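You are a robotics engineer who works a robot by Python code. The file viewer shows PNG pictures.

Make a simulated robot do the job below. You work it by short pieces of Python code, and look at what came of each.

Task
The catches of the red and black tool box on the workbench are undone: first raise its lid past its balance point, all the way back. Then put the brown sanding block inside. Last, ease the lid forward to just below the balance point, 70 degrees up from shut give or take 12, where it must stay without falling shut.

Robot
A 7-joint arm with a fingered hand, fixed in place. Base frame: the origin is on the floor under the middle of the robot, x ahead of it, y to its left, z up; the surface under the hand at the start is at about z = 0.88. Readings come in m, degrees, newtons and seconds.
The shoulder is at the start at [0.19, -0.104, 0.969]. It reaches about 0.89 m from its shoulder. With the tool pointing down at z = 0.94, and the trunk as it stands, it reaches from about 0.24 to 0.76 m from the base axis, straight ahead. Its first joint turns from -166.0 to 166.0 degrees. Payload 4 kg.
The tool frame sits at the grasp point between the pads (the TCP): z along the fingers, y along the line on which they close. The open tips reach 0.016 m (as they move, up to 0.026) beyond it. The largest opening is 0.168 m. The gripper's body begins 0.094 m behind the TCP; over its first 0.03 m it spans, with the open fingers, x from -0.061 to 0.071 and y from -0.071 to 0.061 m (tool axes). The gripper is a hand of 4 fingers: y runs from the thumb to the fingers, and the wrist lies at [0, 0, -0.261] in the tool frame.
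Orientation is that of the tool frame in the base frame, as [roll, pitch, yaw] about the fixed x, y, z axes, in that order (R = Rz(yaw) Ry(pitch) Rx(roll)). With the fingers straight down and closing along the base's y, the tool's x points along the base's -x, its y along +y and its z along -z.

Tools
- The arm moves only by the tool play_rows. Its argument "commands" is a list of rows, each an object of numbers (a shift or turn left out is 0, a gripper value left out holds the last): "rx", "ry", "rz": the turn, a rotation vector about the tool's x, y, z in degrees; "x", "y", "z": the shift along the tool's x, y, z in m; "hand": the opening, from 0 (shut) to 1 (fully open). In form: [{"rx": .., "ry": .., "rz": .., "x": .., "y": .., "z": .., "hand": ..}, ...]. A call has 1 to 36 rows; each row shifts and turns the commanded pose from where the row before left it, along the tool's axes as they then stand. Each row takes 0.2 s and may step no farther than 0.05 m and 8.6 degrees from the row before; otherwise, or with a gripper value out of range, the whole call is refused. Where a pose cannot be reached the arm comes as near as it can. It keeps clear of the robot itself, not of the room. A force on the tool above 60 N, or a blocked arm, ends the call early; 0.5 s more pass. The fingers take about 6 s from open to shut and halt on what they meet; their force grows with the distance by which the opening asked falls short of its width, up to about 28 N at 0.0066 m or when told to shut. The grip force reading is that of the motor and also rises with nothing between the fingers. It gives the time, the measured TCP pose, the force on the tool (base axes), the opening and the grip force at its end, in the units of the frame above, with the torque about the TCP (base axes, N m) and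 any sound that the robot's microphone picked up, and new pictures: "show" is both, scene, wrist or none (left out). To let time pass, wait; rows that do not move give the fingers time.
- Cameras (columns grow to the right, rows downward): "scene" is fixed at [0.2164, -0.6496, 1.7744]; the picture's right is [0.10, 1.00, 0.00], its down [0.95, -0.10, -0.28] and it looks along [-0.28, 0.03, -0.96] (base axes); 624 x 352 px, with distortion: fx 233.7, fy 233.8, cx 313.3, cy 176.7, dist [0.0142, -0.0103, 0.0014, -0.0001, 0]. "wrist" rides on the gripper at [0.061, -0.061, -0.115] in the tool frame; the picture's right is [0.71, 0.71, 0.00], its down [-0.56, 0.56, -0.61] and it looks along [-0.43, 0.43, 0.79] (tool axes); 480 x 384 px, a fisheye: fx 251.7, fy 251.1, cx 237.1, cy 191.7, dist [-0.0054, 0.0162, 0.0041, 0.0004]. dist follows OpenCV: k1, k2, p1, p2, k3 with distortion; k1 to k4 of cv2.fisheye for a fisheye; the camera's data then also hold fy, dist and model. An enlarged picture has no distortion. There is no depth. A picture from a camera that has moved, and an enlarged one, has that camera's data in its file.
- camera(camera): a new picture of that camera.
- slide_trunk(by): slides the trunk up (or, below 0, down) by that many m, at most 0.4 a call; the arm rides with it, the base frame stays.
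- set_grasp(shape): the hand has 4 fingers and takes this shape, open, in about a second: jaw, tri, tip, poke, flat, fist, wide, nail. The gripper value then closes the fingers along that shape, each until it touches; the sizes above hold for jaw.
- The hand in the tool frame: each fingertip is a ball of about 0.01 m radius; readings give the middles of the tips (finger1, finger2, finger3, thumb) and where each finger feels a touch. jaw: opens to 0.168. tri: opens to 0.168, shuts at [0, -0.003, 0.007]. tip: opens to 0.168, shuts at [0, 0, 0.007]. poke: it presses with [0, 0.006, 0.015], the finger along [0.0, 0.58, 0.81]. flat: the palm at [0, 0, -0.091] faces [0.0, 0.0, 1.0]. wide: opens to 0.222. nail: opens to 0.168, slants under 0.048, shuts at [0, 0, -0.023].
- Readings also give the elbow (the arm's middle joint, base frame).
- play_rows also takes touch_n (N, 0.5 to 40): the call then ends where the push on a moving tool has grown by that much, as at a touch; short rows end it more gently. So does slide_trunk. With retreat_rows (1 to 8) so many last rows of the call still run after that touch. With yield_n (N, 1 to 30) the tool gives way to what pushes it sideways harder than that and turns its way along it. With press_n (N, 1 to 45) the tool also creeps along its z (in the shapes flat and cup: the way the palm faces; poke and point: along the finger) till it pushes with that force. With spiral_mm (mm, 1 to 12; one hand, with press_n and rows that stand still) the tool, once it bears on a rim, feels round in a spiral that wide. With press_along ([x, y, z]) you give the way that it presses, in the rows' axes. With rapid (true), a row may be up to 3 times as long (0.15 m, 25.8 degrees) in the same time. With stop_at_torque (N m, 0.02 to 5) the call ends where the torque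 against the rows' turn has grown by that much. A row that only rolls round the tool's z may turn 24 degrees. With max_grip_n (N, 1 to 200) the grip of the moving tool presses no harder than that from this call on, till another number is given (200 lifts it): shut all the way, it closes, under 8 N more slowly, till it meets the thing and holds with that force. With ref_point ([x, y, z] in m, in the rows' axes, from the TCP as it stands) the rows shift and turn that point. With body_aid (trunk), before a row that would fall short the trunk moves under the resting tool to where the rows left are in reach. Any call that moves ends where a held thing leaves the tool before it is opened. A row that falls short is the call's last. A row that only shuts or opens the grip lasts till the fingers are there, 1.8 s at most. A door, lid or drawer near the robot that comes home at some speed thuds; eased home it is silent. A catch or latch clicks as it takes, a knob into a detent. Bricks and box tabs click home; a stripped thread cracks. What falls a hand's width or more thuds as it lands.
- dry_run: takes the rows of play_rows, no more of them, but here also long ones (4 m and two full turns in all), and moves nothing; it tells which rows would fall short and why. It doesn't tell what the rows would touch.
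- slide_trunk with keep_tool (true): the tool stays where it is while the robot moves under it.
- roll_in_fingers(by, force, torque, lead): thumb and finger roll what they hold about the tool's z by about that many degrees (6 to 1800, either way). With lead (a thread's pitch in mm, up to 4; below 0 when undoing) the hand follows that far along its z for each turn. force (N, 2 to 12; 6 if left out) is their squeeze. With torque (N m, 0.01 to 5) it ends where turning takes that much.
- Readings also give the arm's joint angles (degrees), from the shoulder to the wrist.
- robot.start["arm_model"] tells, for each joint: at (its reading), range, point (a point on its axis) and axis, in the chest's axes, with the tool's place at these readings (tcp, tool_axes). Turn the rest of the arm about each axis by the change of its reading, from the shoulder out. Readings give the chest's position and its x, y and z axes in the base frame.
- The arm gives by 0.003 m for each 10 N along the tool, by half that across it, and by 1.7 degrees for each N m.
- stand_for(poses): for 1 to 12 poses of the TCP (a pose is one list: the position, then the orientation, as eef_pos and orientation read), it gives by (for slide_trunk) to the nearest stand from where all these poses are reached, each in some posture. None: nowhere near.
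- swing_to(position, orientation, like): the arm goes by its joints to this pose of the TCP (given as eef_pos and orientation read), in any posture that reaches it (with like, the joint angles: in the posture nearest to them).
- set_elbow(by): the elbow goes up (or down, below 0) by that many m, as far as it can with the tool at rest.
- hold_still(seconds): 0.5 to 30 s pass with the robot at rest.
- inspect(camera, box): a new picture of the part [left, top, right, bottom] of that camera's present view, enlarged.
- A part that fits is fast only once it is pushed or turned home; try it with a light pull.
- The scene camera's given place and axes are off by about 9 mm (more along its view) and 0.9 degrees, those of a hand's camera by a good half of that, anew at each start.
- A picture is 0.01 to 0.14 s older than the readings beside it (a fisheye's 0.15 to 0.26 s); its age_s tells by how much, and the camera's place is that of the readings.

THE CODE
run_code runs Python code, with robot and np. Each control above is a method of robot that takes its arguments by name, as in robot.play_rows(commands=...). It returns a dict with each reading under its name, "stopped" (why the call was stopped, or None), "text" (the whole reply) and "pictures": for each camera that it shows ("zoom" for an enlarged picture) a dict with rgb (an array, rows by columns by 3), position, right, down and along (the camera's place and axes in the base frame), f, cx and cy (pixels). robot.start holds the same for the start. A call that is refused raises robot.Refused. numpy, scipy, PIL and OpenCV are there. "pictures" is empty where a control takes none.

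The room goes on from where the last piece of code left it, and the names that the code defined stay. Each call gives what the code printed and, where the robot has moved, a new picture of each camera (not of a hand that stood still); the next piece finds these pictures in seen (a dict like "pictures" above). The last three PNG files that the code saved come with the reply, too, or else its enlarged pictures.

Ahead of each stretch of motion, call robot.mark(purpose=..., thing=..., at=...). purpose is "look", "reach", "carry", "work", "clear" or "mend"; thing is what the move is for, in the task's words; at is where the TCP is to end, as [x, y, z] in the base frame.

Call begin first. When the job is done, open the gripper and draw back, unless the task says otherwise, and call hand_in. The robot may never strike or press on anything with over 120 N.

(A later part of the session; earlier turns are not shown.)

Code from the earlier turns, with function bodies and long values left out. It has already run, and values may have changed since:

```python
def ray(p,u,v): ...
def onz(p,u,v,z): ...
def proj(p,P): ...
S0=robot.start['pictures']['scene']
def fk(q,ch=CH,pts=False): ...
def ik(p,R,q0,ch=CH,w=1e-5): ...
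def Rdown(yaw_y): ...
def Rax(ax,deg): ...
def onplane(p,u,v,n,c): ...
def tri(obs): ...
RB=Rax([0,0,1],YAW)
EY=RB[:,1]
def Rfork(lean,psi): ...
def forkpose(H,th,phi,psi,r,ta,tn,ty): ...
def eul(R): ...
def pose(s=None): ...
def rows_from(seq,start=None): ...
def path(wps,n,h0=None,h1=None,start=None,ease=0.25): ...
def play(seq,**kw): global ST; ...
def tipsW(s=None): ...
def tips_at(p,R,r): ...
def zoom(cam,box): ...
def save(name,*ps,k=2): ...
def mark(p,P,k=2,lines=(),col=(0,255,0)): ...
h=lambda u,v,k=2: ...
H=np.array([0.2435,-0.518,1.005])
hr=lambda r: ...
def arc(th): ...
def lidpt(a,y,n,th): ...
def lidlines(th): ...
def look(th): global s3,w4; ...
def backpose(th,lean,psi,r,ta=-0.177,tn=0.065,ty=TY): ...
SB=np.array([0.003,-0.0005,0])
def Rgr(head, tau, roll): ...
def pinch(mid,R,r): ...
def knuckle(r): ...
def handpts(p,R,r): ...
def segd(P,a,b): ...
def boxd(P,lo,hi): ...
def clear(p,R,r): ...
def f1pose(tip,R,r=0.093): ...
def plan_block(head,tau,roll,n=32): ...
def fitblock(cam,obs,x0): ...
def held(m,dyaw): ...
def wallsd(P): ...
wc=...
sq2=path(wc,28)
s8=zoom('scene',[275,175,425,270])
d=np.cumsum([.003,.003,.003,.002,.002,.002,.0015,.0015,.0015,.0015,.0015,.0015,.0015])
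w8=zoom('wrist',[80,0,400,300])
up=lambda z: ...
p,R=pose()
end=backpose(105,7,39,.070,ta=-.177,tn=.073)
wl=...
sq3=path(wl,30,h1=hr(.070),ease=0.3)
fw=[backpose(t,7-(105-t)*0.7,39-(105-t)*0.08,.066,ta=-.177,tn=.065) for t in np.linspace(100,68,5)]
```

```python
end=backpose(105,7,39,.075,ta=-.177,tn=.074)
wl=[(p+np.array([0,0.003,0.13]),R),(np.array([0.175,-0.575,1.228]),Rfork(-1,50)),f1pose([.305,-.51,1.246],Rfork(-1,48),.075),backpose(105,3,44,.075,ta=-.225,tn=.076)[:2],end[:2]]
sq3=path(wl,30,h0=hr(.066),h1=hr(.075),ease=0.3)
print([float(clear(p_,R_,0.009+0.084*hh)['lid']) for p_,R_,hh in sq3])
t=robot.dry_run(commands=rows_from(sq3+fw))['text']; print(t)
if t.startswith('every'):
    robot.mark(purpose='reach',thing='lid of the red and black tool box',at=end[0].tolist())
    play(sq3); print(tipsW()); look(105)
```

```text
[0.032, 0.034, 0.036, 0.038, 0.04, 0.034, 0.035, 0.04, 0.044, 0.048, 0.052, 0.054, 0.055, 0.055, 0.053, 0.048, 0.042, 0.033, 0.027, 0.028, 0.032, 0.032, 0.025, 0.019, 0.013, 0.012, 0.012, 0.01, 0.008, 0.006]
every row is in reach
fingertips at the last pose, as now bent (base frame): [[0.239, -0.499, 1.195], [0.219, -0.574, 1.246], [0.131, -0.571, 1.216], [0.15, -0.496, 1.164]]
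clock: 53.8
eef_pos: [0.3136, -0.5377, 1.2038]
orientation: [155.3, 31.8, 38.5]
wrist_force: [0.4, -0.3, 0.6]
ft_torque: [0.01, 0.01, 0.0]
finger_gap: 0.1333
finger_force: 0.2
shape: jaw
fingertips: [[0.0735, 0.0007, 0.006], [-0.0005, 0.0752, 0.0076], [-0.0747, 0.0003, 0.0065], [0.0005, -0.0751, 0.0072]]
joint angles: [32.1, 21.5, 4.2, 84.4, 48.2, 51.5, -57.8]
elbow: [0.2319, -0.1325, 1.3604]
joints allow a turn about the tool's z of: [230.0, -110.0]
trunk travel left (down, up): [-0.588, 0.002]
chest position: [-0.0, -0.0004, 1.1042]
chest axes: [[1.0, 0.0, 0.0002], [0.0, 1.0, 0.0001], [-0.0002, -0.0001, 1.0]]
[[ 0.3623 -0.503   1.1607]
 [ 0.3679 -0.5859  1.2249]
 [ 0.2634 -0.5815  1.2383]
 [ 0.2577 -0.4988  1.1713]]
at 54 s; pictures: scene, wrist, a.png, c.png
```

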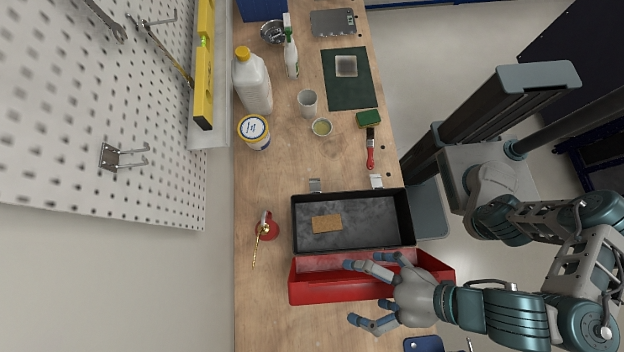

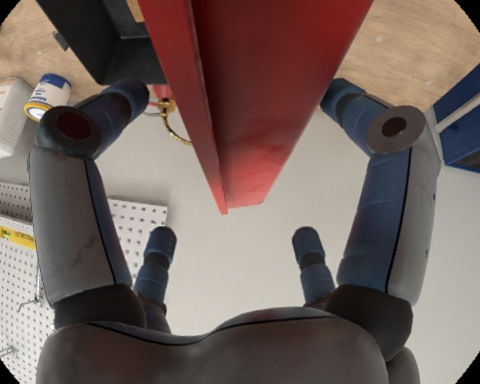

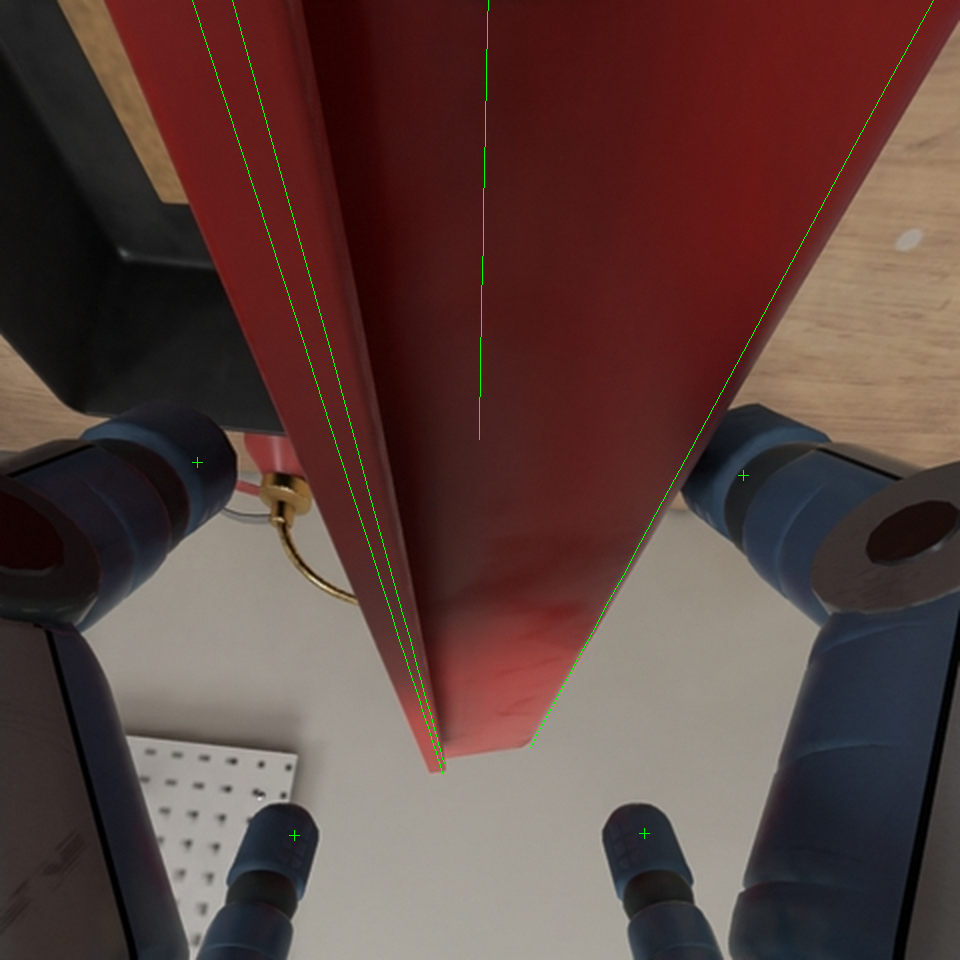

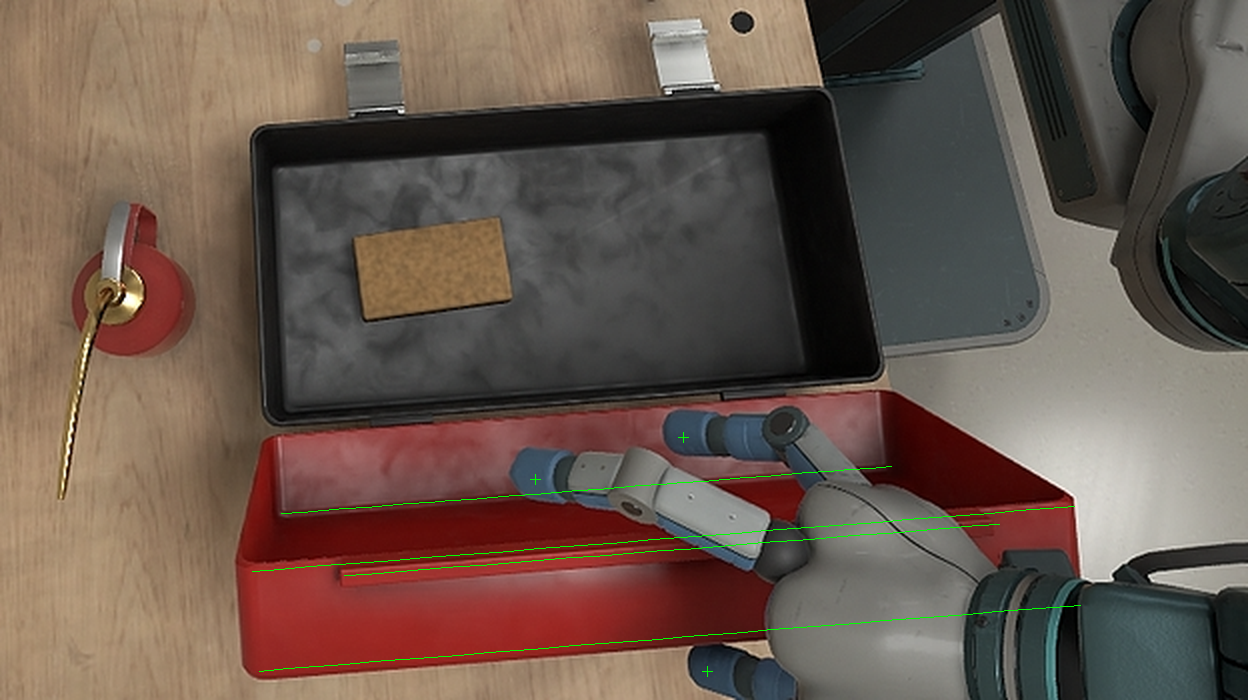

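```python
ths=[105,105,104,102.5,100.5,98,95.5,93,90.5,88,85.5,83,80.8,78.8,77,75.5,74.2,73.1,72.2,71.6,71.2,71]
tns=[.071,.067]+[.065]*20
sq4=[]
for i,(t,tn) in enumerate(zip(ths,tns)):
    x=(105-t)/34; r=.075-.013*min(1,(i+1)/9)
    sq4.append(backpose(t,7-22*x,39-2*x,r,ta=-.177,tn=tn))
t=robot.dry_run(commands=rows_from(sq4))['text']; print(t)
robot.mark(purpose='work',thing='lid of the red and black tool box',at=sq4[-1][0].tolist())
play(sq4); print(tipsW()); look(71)
```

```text
every row is in reach
fingertips at the last pose, as now bent (base frame): [[0.257, -0.492, 1.19], [0.239, -0.576, 1.251], [0.137, -0.573, 1.224], [0.156, -0.489, 1.162]]
clock: 58.4
eef_pos: [0.1958, -0.5296, 1.212]
orientation: [142.5, 13.3, 33.8]
wrist_force: [0.5, -0.5, 0.4]
ft_torque: [-0.02, -0.02, -0.03]
finger_gap: 0.1059
finger_force: 0.1
shape: jaw
fingertips: [[0.0622, 0.0003, 0.0069], [-0.0002, 0.0624, 0.0065], [-0.0618, 0.0003, 0.0073], [-0.0003, -0.0617, 0.0073]]
touch: [[0.0561, -0.0064, 0.0068], -, -, -]
joint angles: [71.2, 14.5, -22.3, 108.7, -13.9, 54.1, -19.8]
elbow: [0.1064, -0.0893, 1.3596]
joints allow a turn about the tool's z of: [190.0, -150.0]
trunk travel left (down, up): [-0.588, 0.002]
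chest position: [0.0002, -0.0004, 1.1041]
chest axes: [[1.0, 0.0, 0.0], [0.0, 1.0, 0.0001], [0.0, -0.0001, 1.0]]
[[ 0.2476 -0.5003  1.1925]
 [ 0.2317 -0.5699  1.244 ]
 [ 0.1474 -0.5677  1.2208]
 [ 0.1625 -0.4983  1.1699]]
at 58 s; pictures: scene, wrist, a.png, c.png
```

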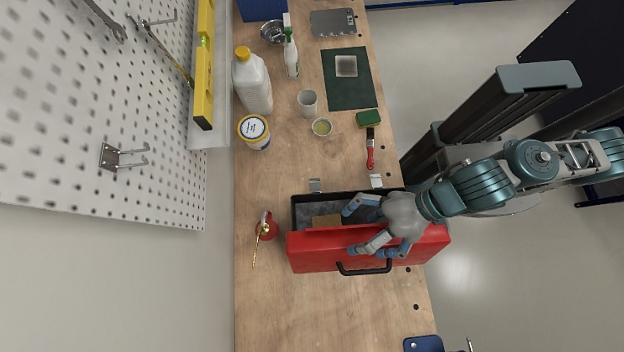

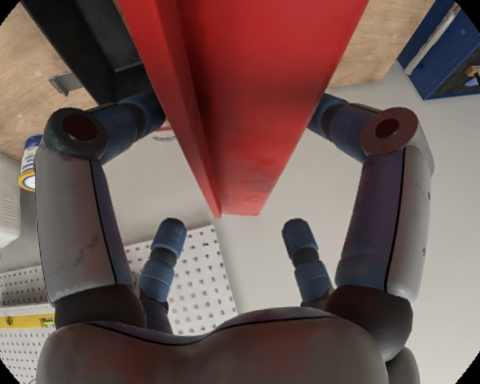

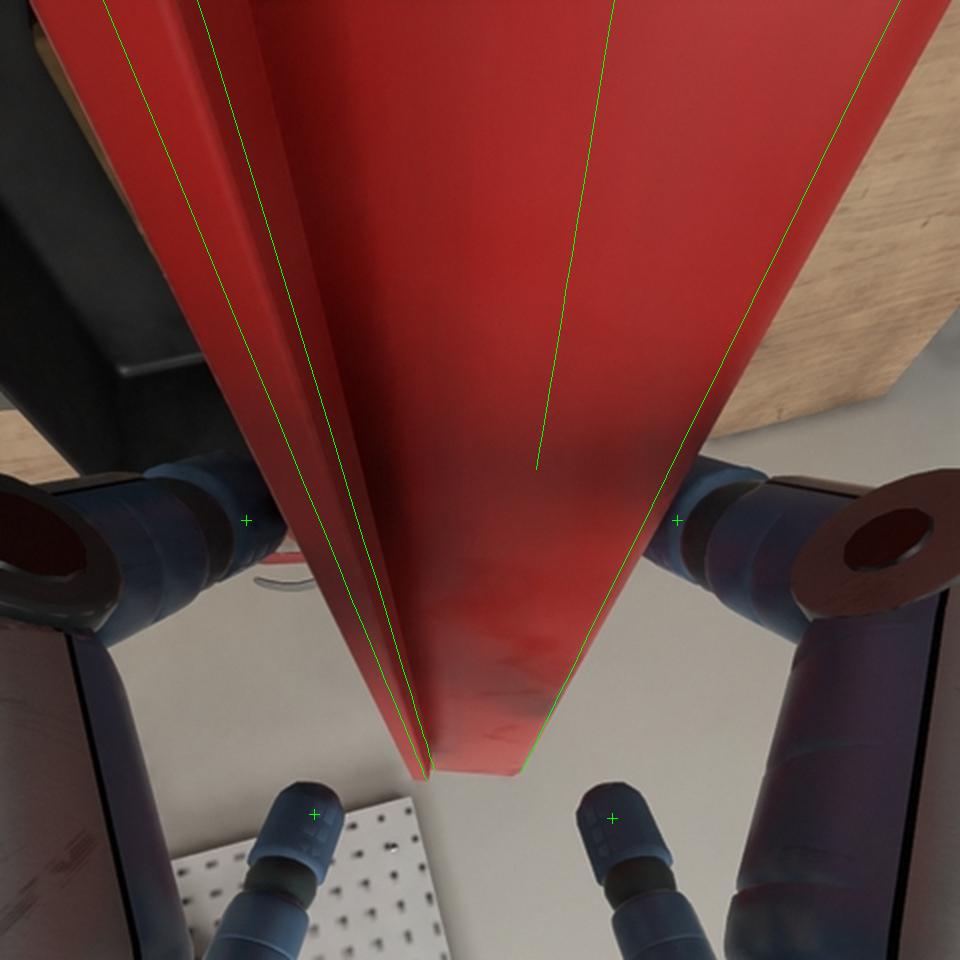

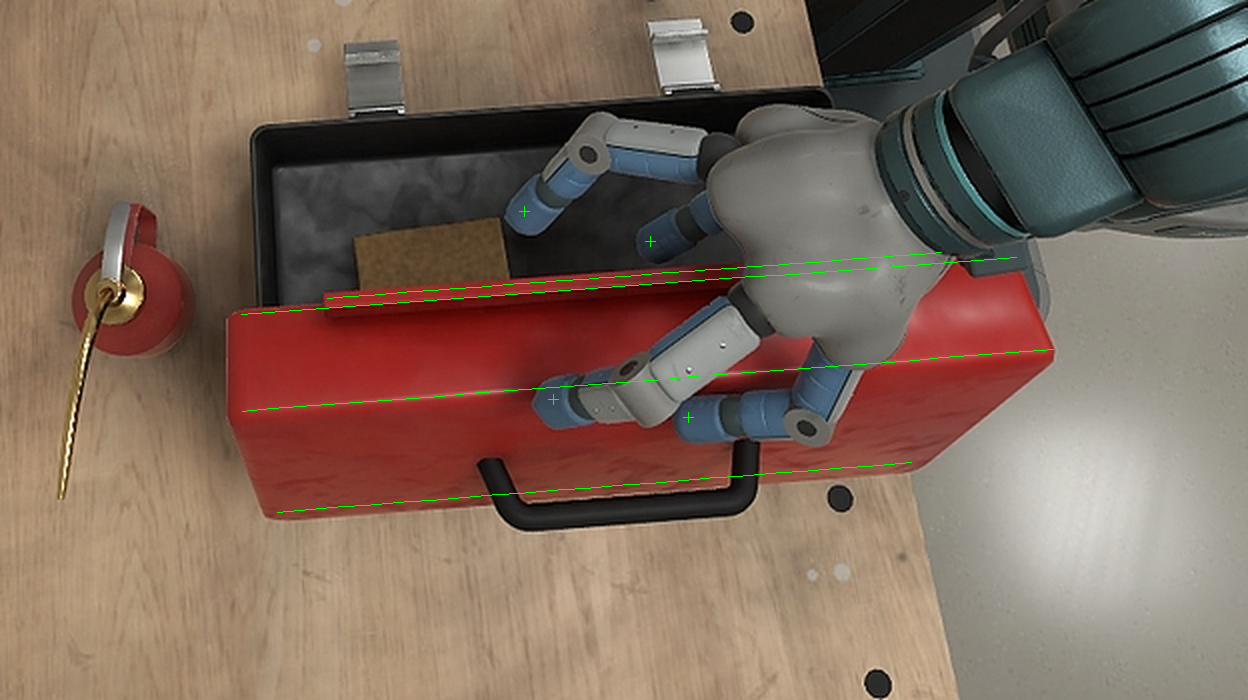

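```python
BOX=[280,215,340,255]
za=zoom('scene',BOX)
p,R=pose()
robot.mark(purpose='clear',thing='lid of the red and black tool box',at=p.tolist())
ST=robot.play_rows(commands=[dict(hand=hr(r)) for r in (.0645,.067,.0695,.072,.0745)]); print(ST['text'])
zb=zoom('scene',BOX)
ST=robot.hold_still(seconds=3); print(ST['text'])
zc=zoom('scene',BOX)
def lipedge(z,col):
    im=z['rgb'].astype(float); red=(im[:,col-8:col+9,0]-im[:,col-8:col+9,1]).mean(1); i=np.argmax(red>55); return i-1+(55-red[i-1])/(red[i]-red[i-1])
def lidangle(z,col=280):
    v=lipedge(z,col); o,d=ray(z,col,v); n=np.cross(d,EY); n/=np.linalg.norm(n)
    ths=np.arange(55,90,0.01); return v,ths[np.argmin([abs((lidpt(-.2075,0,-.001,t)+SB-o)@n) for t in ths])]
print([lidangle(z) for z in (za,zb,zc)])
save('c.png',za,zb,zc,k=1)
```

```text
clock: 60.6
eef_pos: [0.1954, -0.5295, 1.212]
orientation: [142.6, 13.4, 33.9]
wrist_force: [0.2, -0.1, -0.8]
mean force: [-0.1, -0.05, 0.07]
ft_torque: [-0.01, 0.01, -0.01]
finger_gap: 0.1321
finger_force: 0.1
shape: jaw
fingertips: [[0.0746, -0.0001, 0.0068], [-0.0004, 0.0734, 0.0065], [-0.0751, -0.0001, 0.0072], [0.0, -0.0755, 0.0075]]
joint angles: [71.2, 14.5, -22.4, 108.7, -14.0, 54.2, -19.9]
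elbow: [0.1064, -0.0893, 1.3596]
joints allow a turn about the tool's z of: [190.0, -150.0]
trunk travel left (down, up): [-0.588, 0.002]
chest position: [0.0002, -0.0004, 1.1041]
chest axes: [[1.0, 0.0, 0.0], [0.0, 1.0, 0.0001], [0.0, -0.0001, 1.0]]
clock: 63.6
eef_pos: [0.1954, -0.5295, 1.212]
orientation: [142.6, 13.4, 33.9]
wrist_force: [0.1, 0.3, 0.5]
mean force: [0.14, 0.03, -0.16]
ft_torque: [-0.01, 0.02, 0.0]
finger_gap: 0.1322
finger_force: 0.0
shape: jaw
fingertips: [[0.0746, -0.0001, 0.0068], [-0.0004, 0.0734, 0.0065], [-0.0751, -0.0001, 0.0072], [0.0, -0.0755, 0.0075]]
joint angles: [71.2, 14.5, -22.4, 108.7, -14.0, 54.2, -19.9]
elbow: [0.1064, -0.0893, 1.3596]
trunk travel left (down, up): [-0.588, 0.002]
chest position: [0.0002, -0.0004, 1.1041]
chest axes: [[1.0, 0.0, 0.0], [0.0, 1.0, 0.0001], [0.0, -0.0001, 1.0]]
[(np.float64(115.69308600337268), np.float64(71.11999999999679)), (np.float64(115.54022988505747), np.float64(71.0999999999968)), (np.float64(115.53255425709516), np.float64(71.0999999999968))]
at 64 s; pictures: scene, wrist, c.png
```

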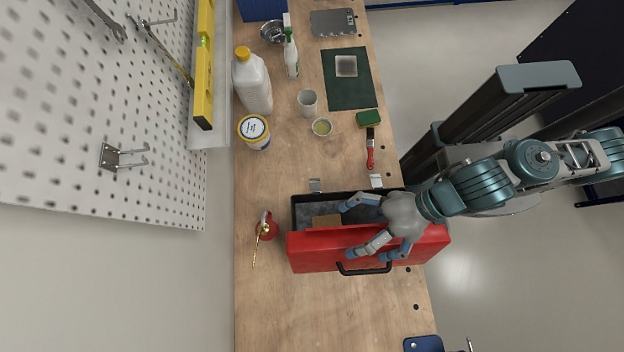

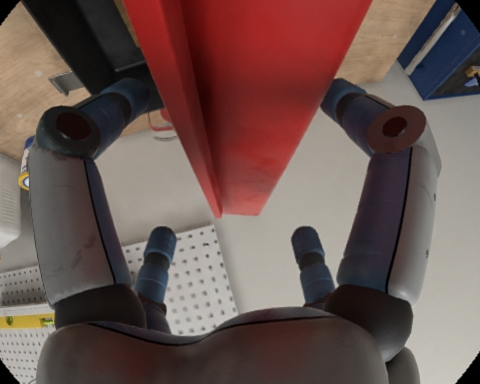

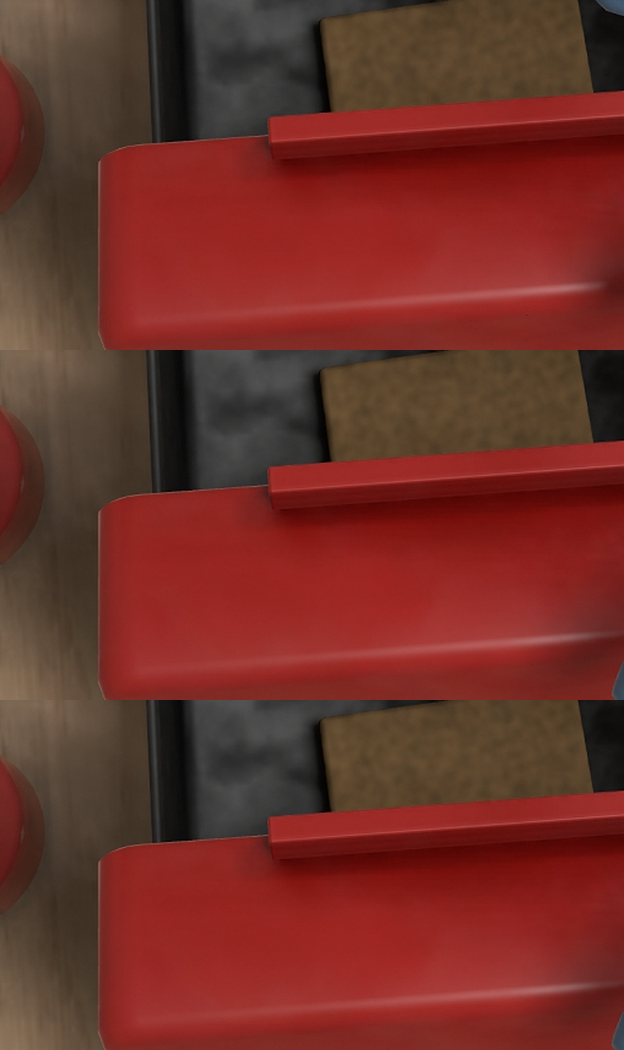

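```python
p,R=pose(); RL=RB@Rax([0,1,0],71.1); out=-RL[:,0]; nn=RL[:,2]
wo=[(p+0.06*out+0.005*nn,Rfork(-15,41)),(p+0.15*out+0.005*nn,Rfork(-13,50))]
sq5=path(wo,12,h0=hr(.0745),h1=1.0,ease=0.35)
cl=[]
for p_,R_,hh in sq5:
    for r in (0.0745,0.009+0.084*hh):
        P,rad=handpts(p_,R_,r); cl.append(float((boxd((P-H)@RL,[-.2075,-.2,-.002],[0,.2,.054])-rad).min().round(3)))
print(cl)
t=robot.dry_run(commands=rows_from(sq5))['text']; print(t)
if t.startswith('every') and min(cl)>0.005:
    robot.mark(purpose='clear',thing='lid of the red and black tool box',at=sq5[-1][0].tolist())
    play(sq5); print(tipsW())
    zd=zoom('scene',BOX); print(lidangle(zd))
    save('c.png',zoom('scene',[225,140,465,300]))
    Sn=robot.camera(camera='scene')['pictures']['scene']; save('m.png',S0,Sn)
```

```text
[0.007, 0.008, 0.008, 0.009, 0.009, 0.012, 0.011, 0.015, 0.02, 0.022, 0.032, 0.032, 0.045, 0.044, 0.059, 0.055, 0.073, 0.067, 0.084, 0.077, 0.091, 0.084, 0.095, 0.087]
every row is in reach
fingertips at the last pose, as now bent (base frame): [[0.213, -0.501, 1.324], [0.193, -0.567, 1.402], [0.091, -0.565, 1.378], [0.111, -0.497, 1.299]]
clock: 66.5
eef_pos: [0.1508, -0.5274, 1.355]
orientation: [132.6, 21.4, 28.1]
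wrist_force: [-0.5, -0.3, 0.7]
ft_torque: [0.02, 0.01, 0.02]
finger_gap: 0.1679
finger_force: 0.0
shape: jaw
fingertips: [[0.0941, 0.0001, 0.0074], [0.0001, 0.0942, 0.0071], [-0.094, -0.0001, 0.0071], [0.0002, -0.0936, 0.007]]
joint angles: [78.1, 12.5, -23.2, 86.1, -19.2, 65.4, -16.8]
elbow: [0.0955, -0.0936, 1.3575]
joints allow a turn about the tool's z of: [230.0, -180.0]
trunk travel left (down, up): [-0.588, 0.002]
chest position: [-0.0, -0.0005, 1.1041]
chest axes: [[1.0, 0.0, 0.0002], [0.0, 1.0, 0.0002], [-0.0002, -0.0002, 1.0]]
[[ 0.2291 -0.4918  1.3161]
 [ 0.2041 -0.5771  1.415 ]
 [ 0.0745 -0.574   1.3848]
 [ 0.0998 -0.4886  1.2864]]
(np.float64(115.54194630872483), np.float64(71.1099999999968))
at 66 s; pictures: scene, wrist, c.png, m.png
```

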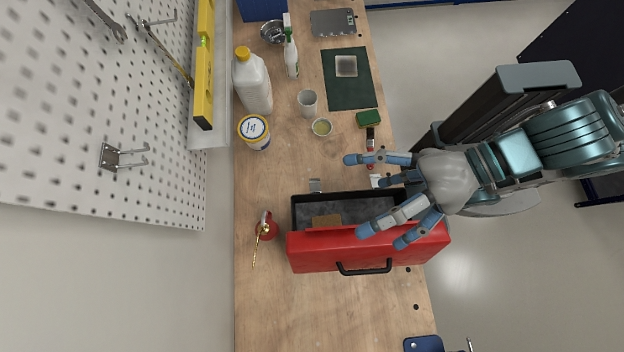

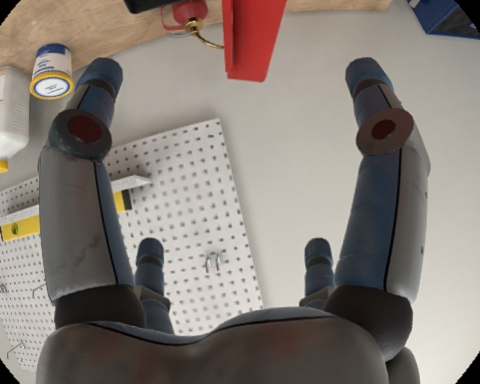

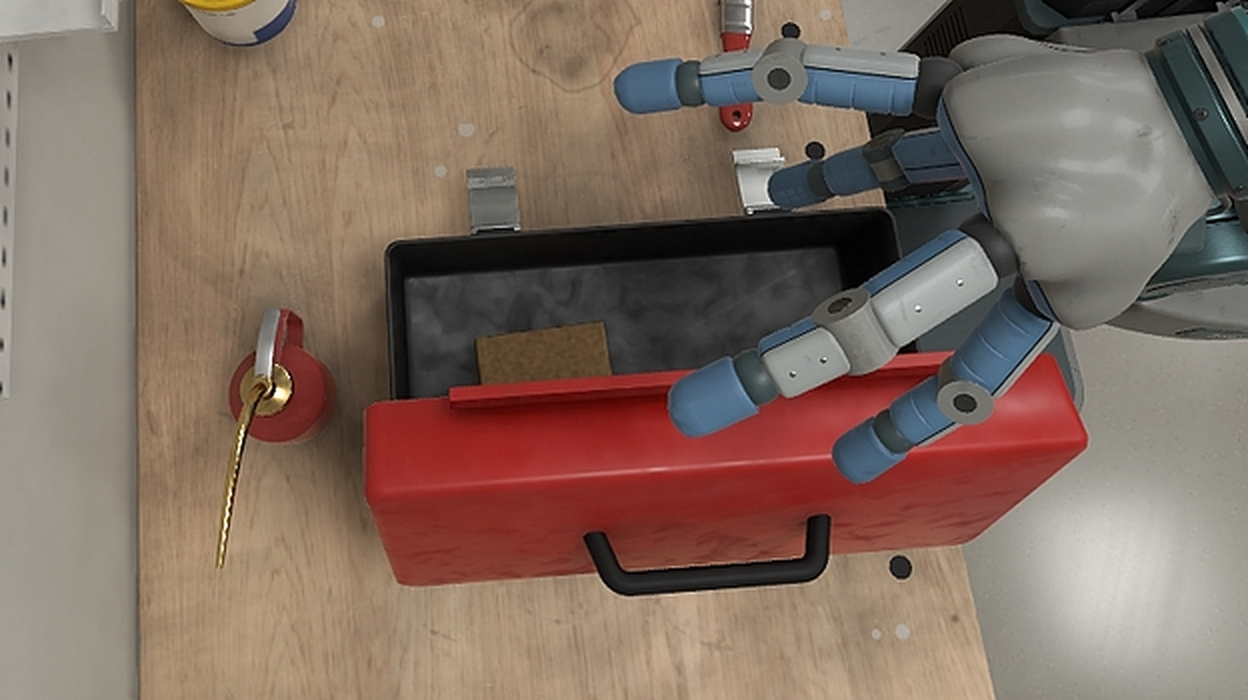

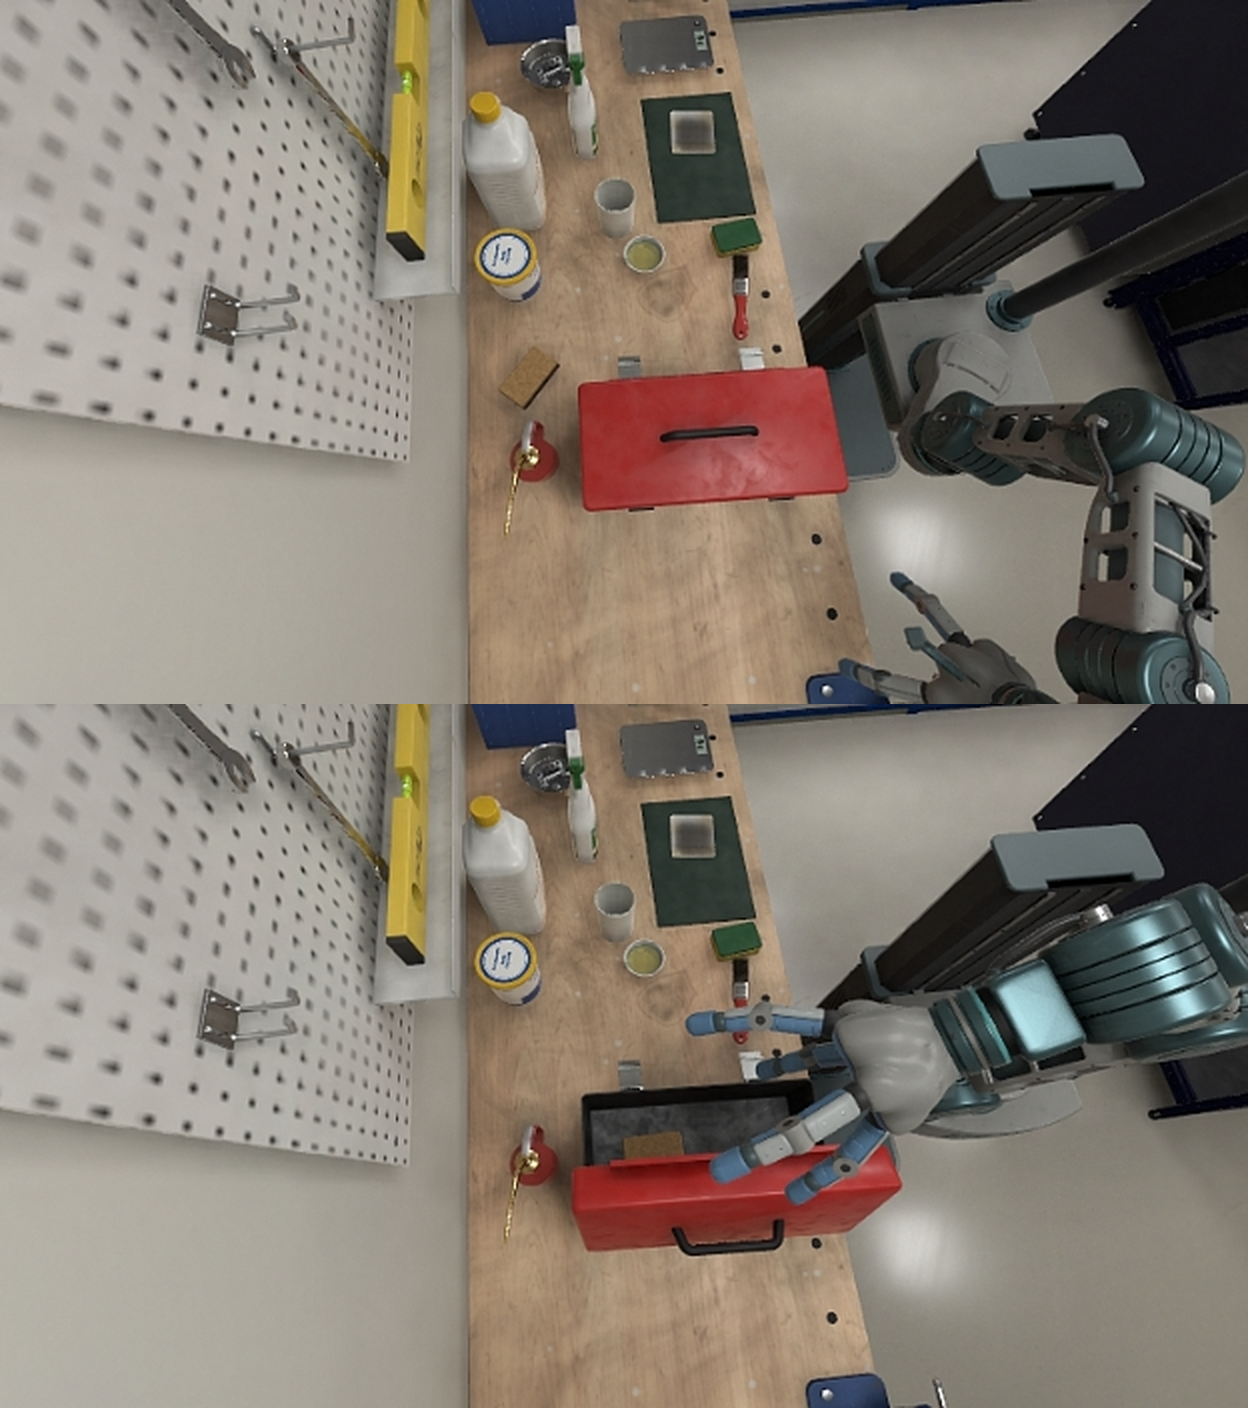

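Request:
hand_in()

```text
Handed in.
```

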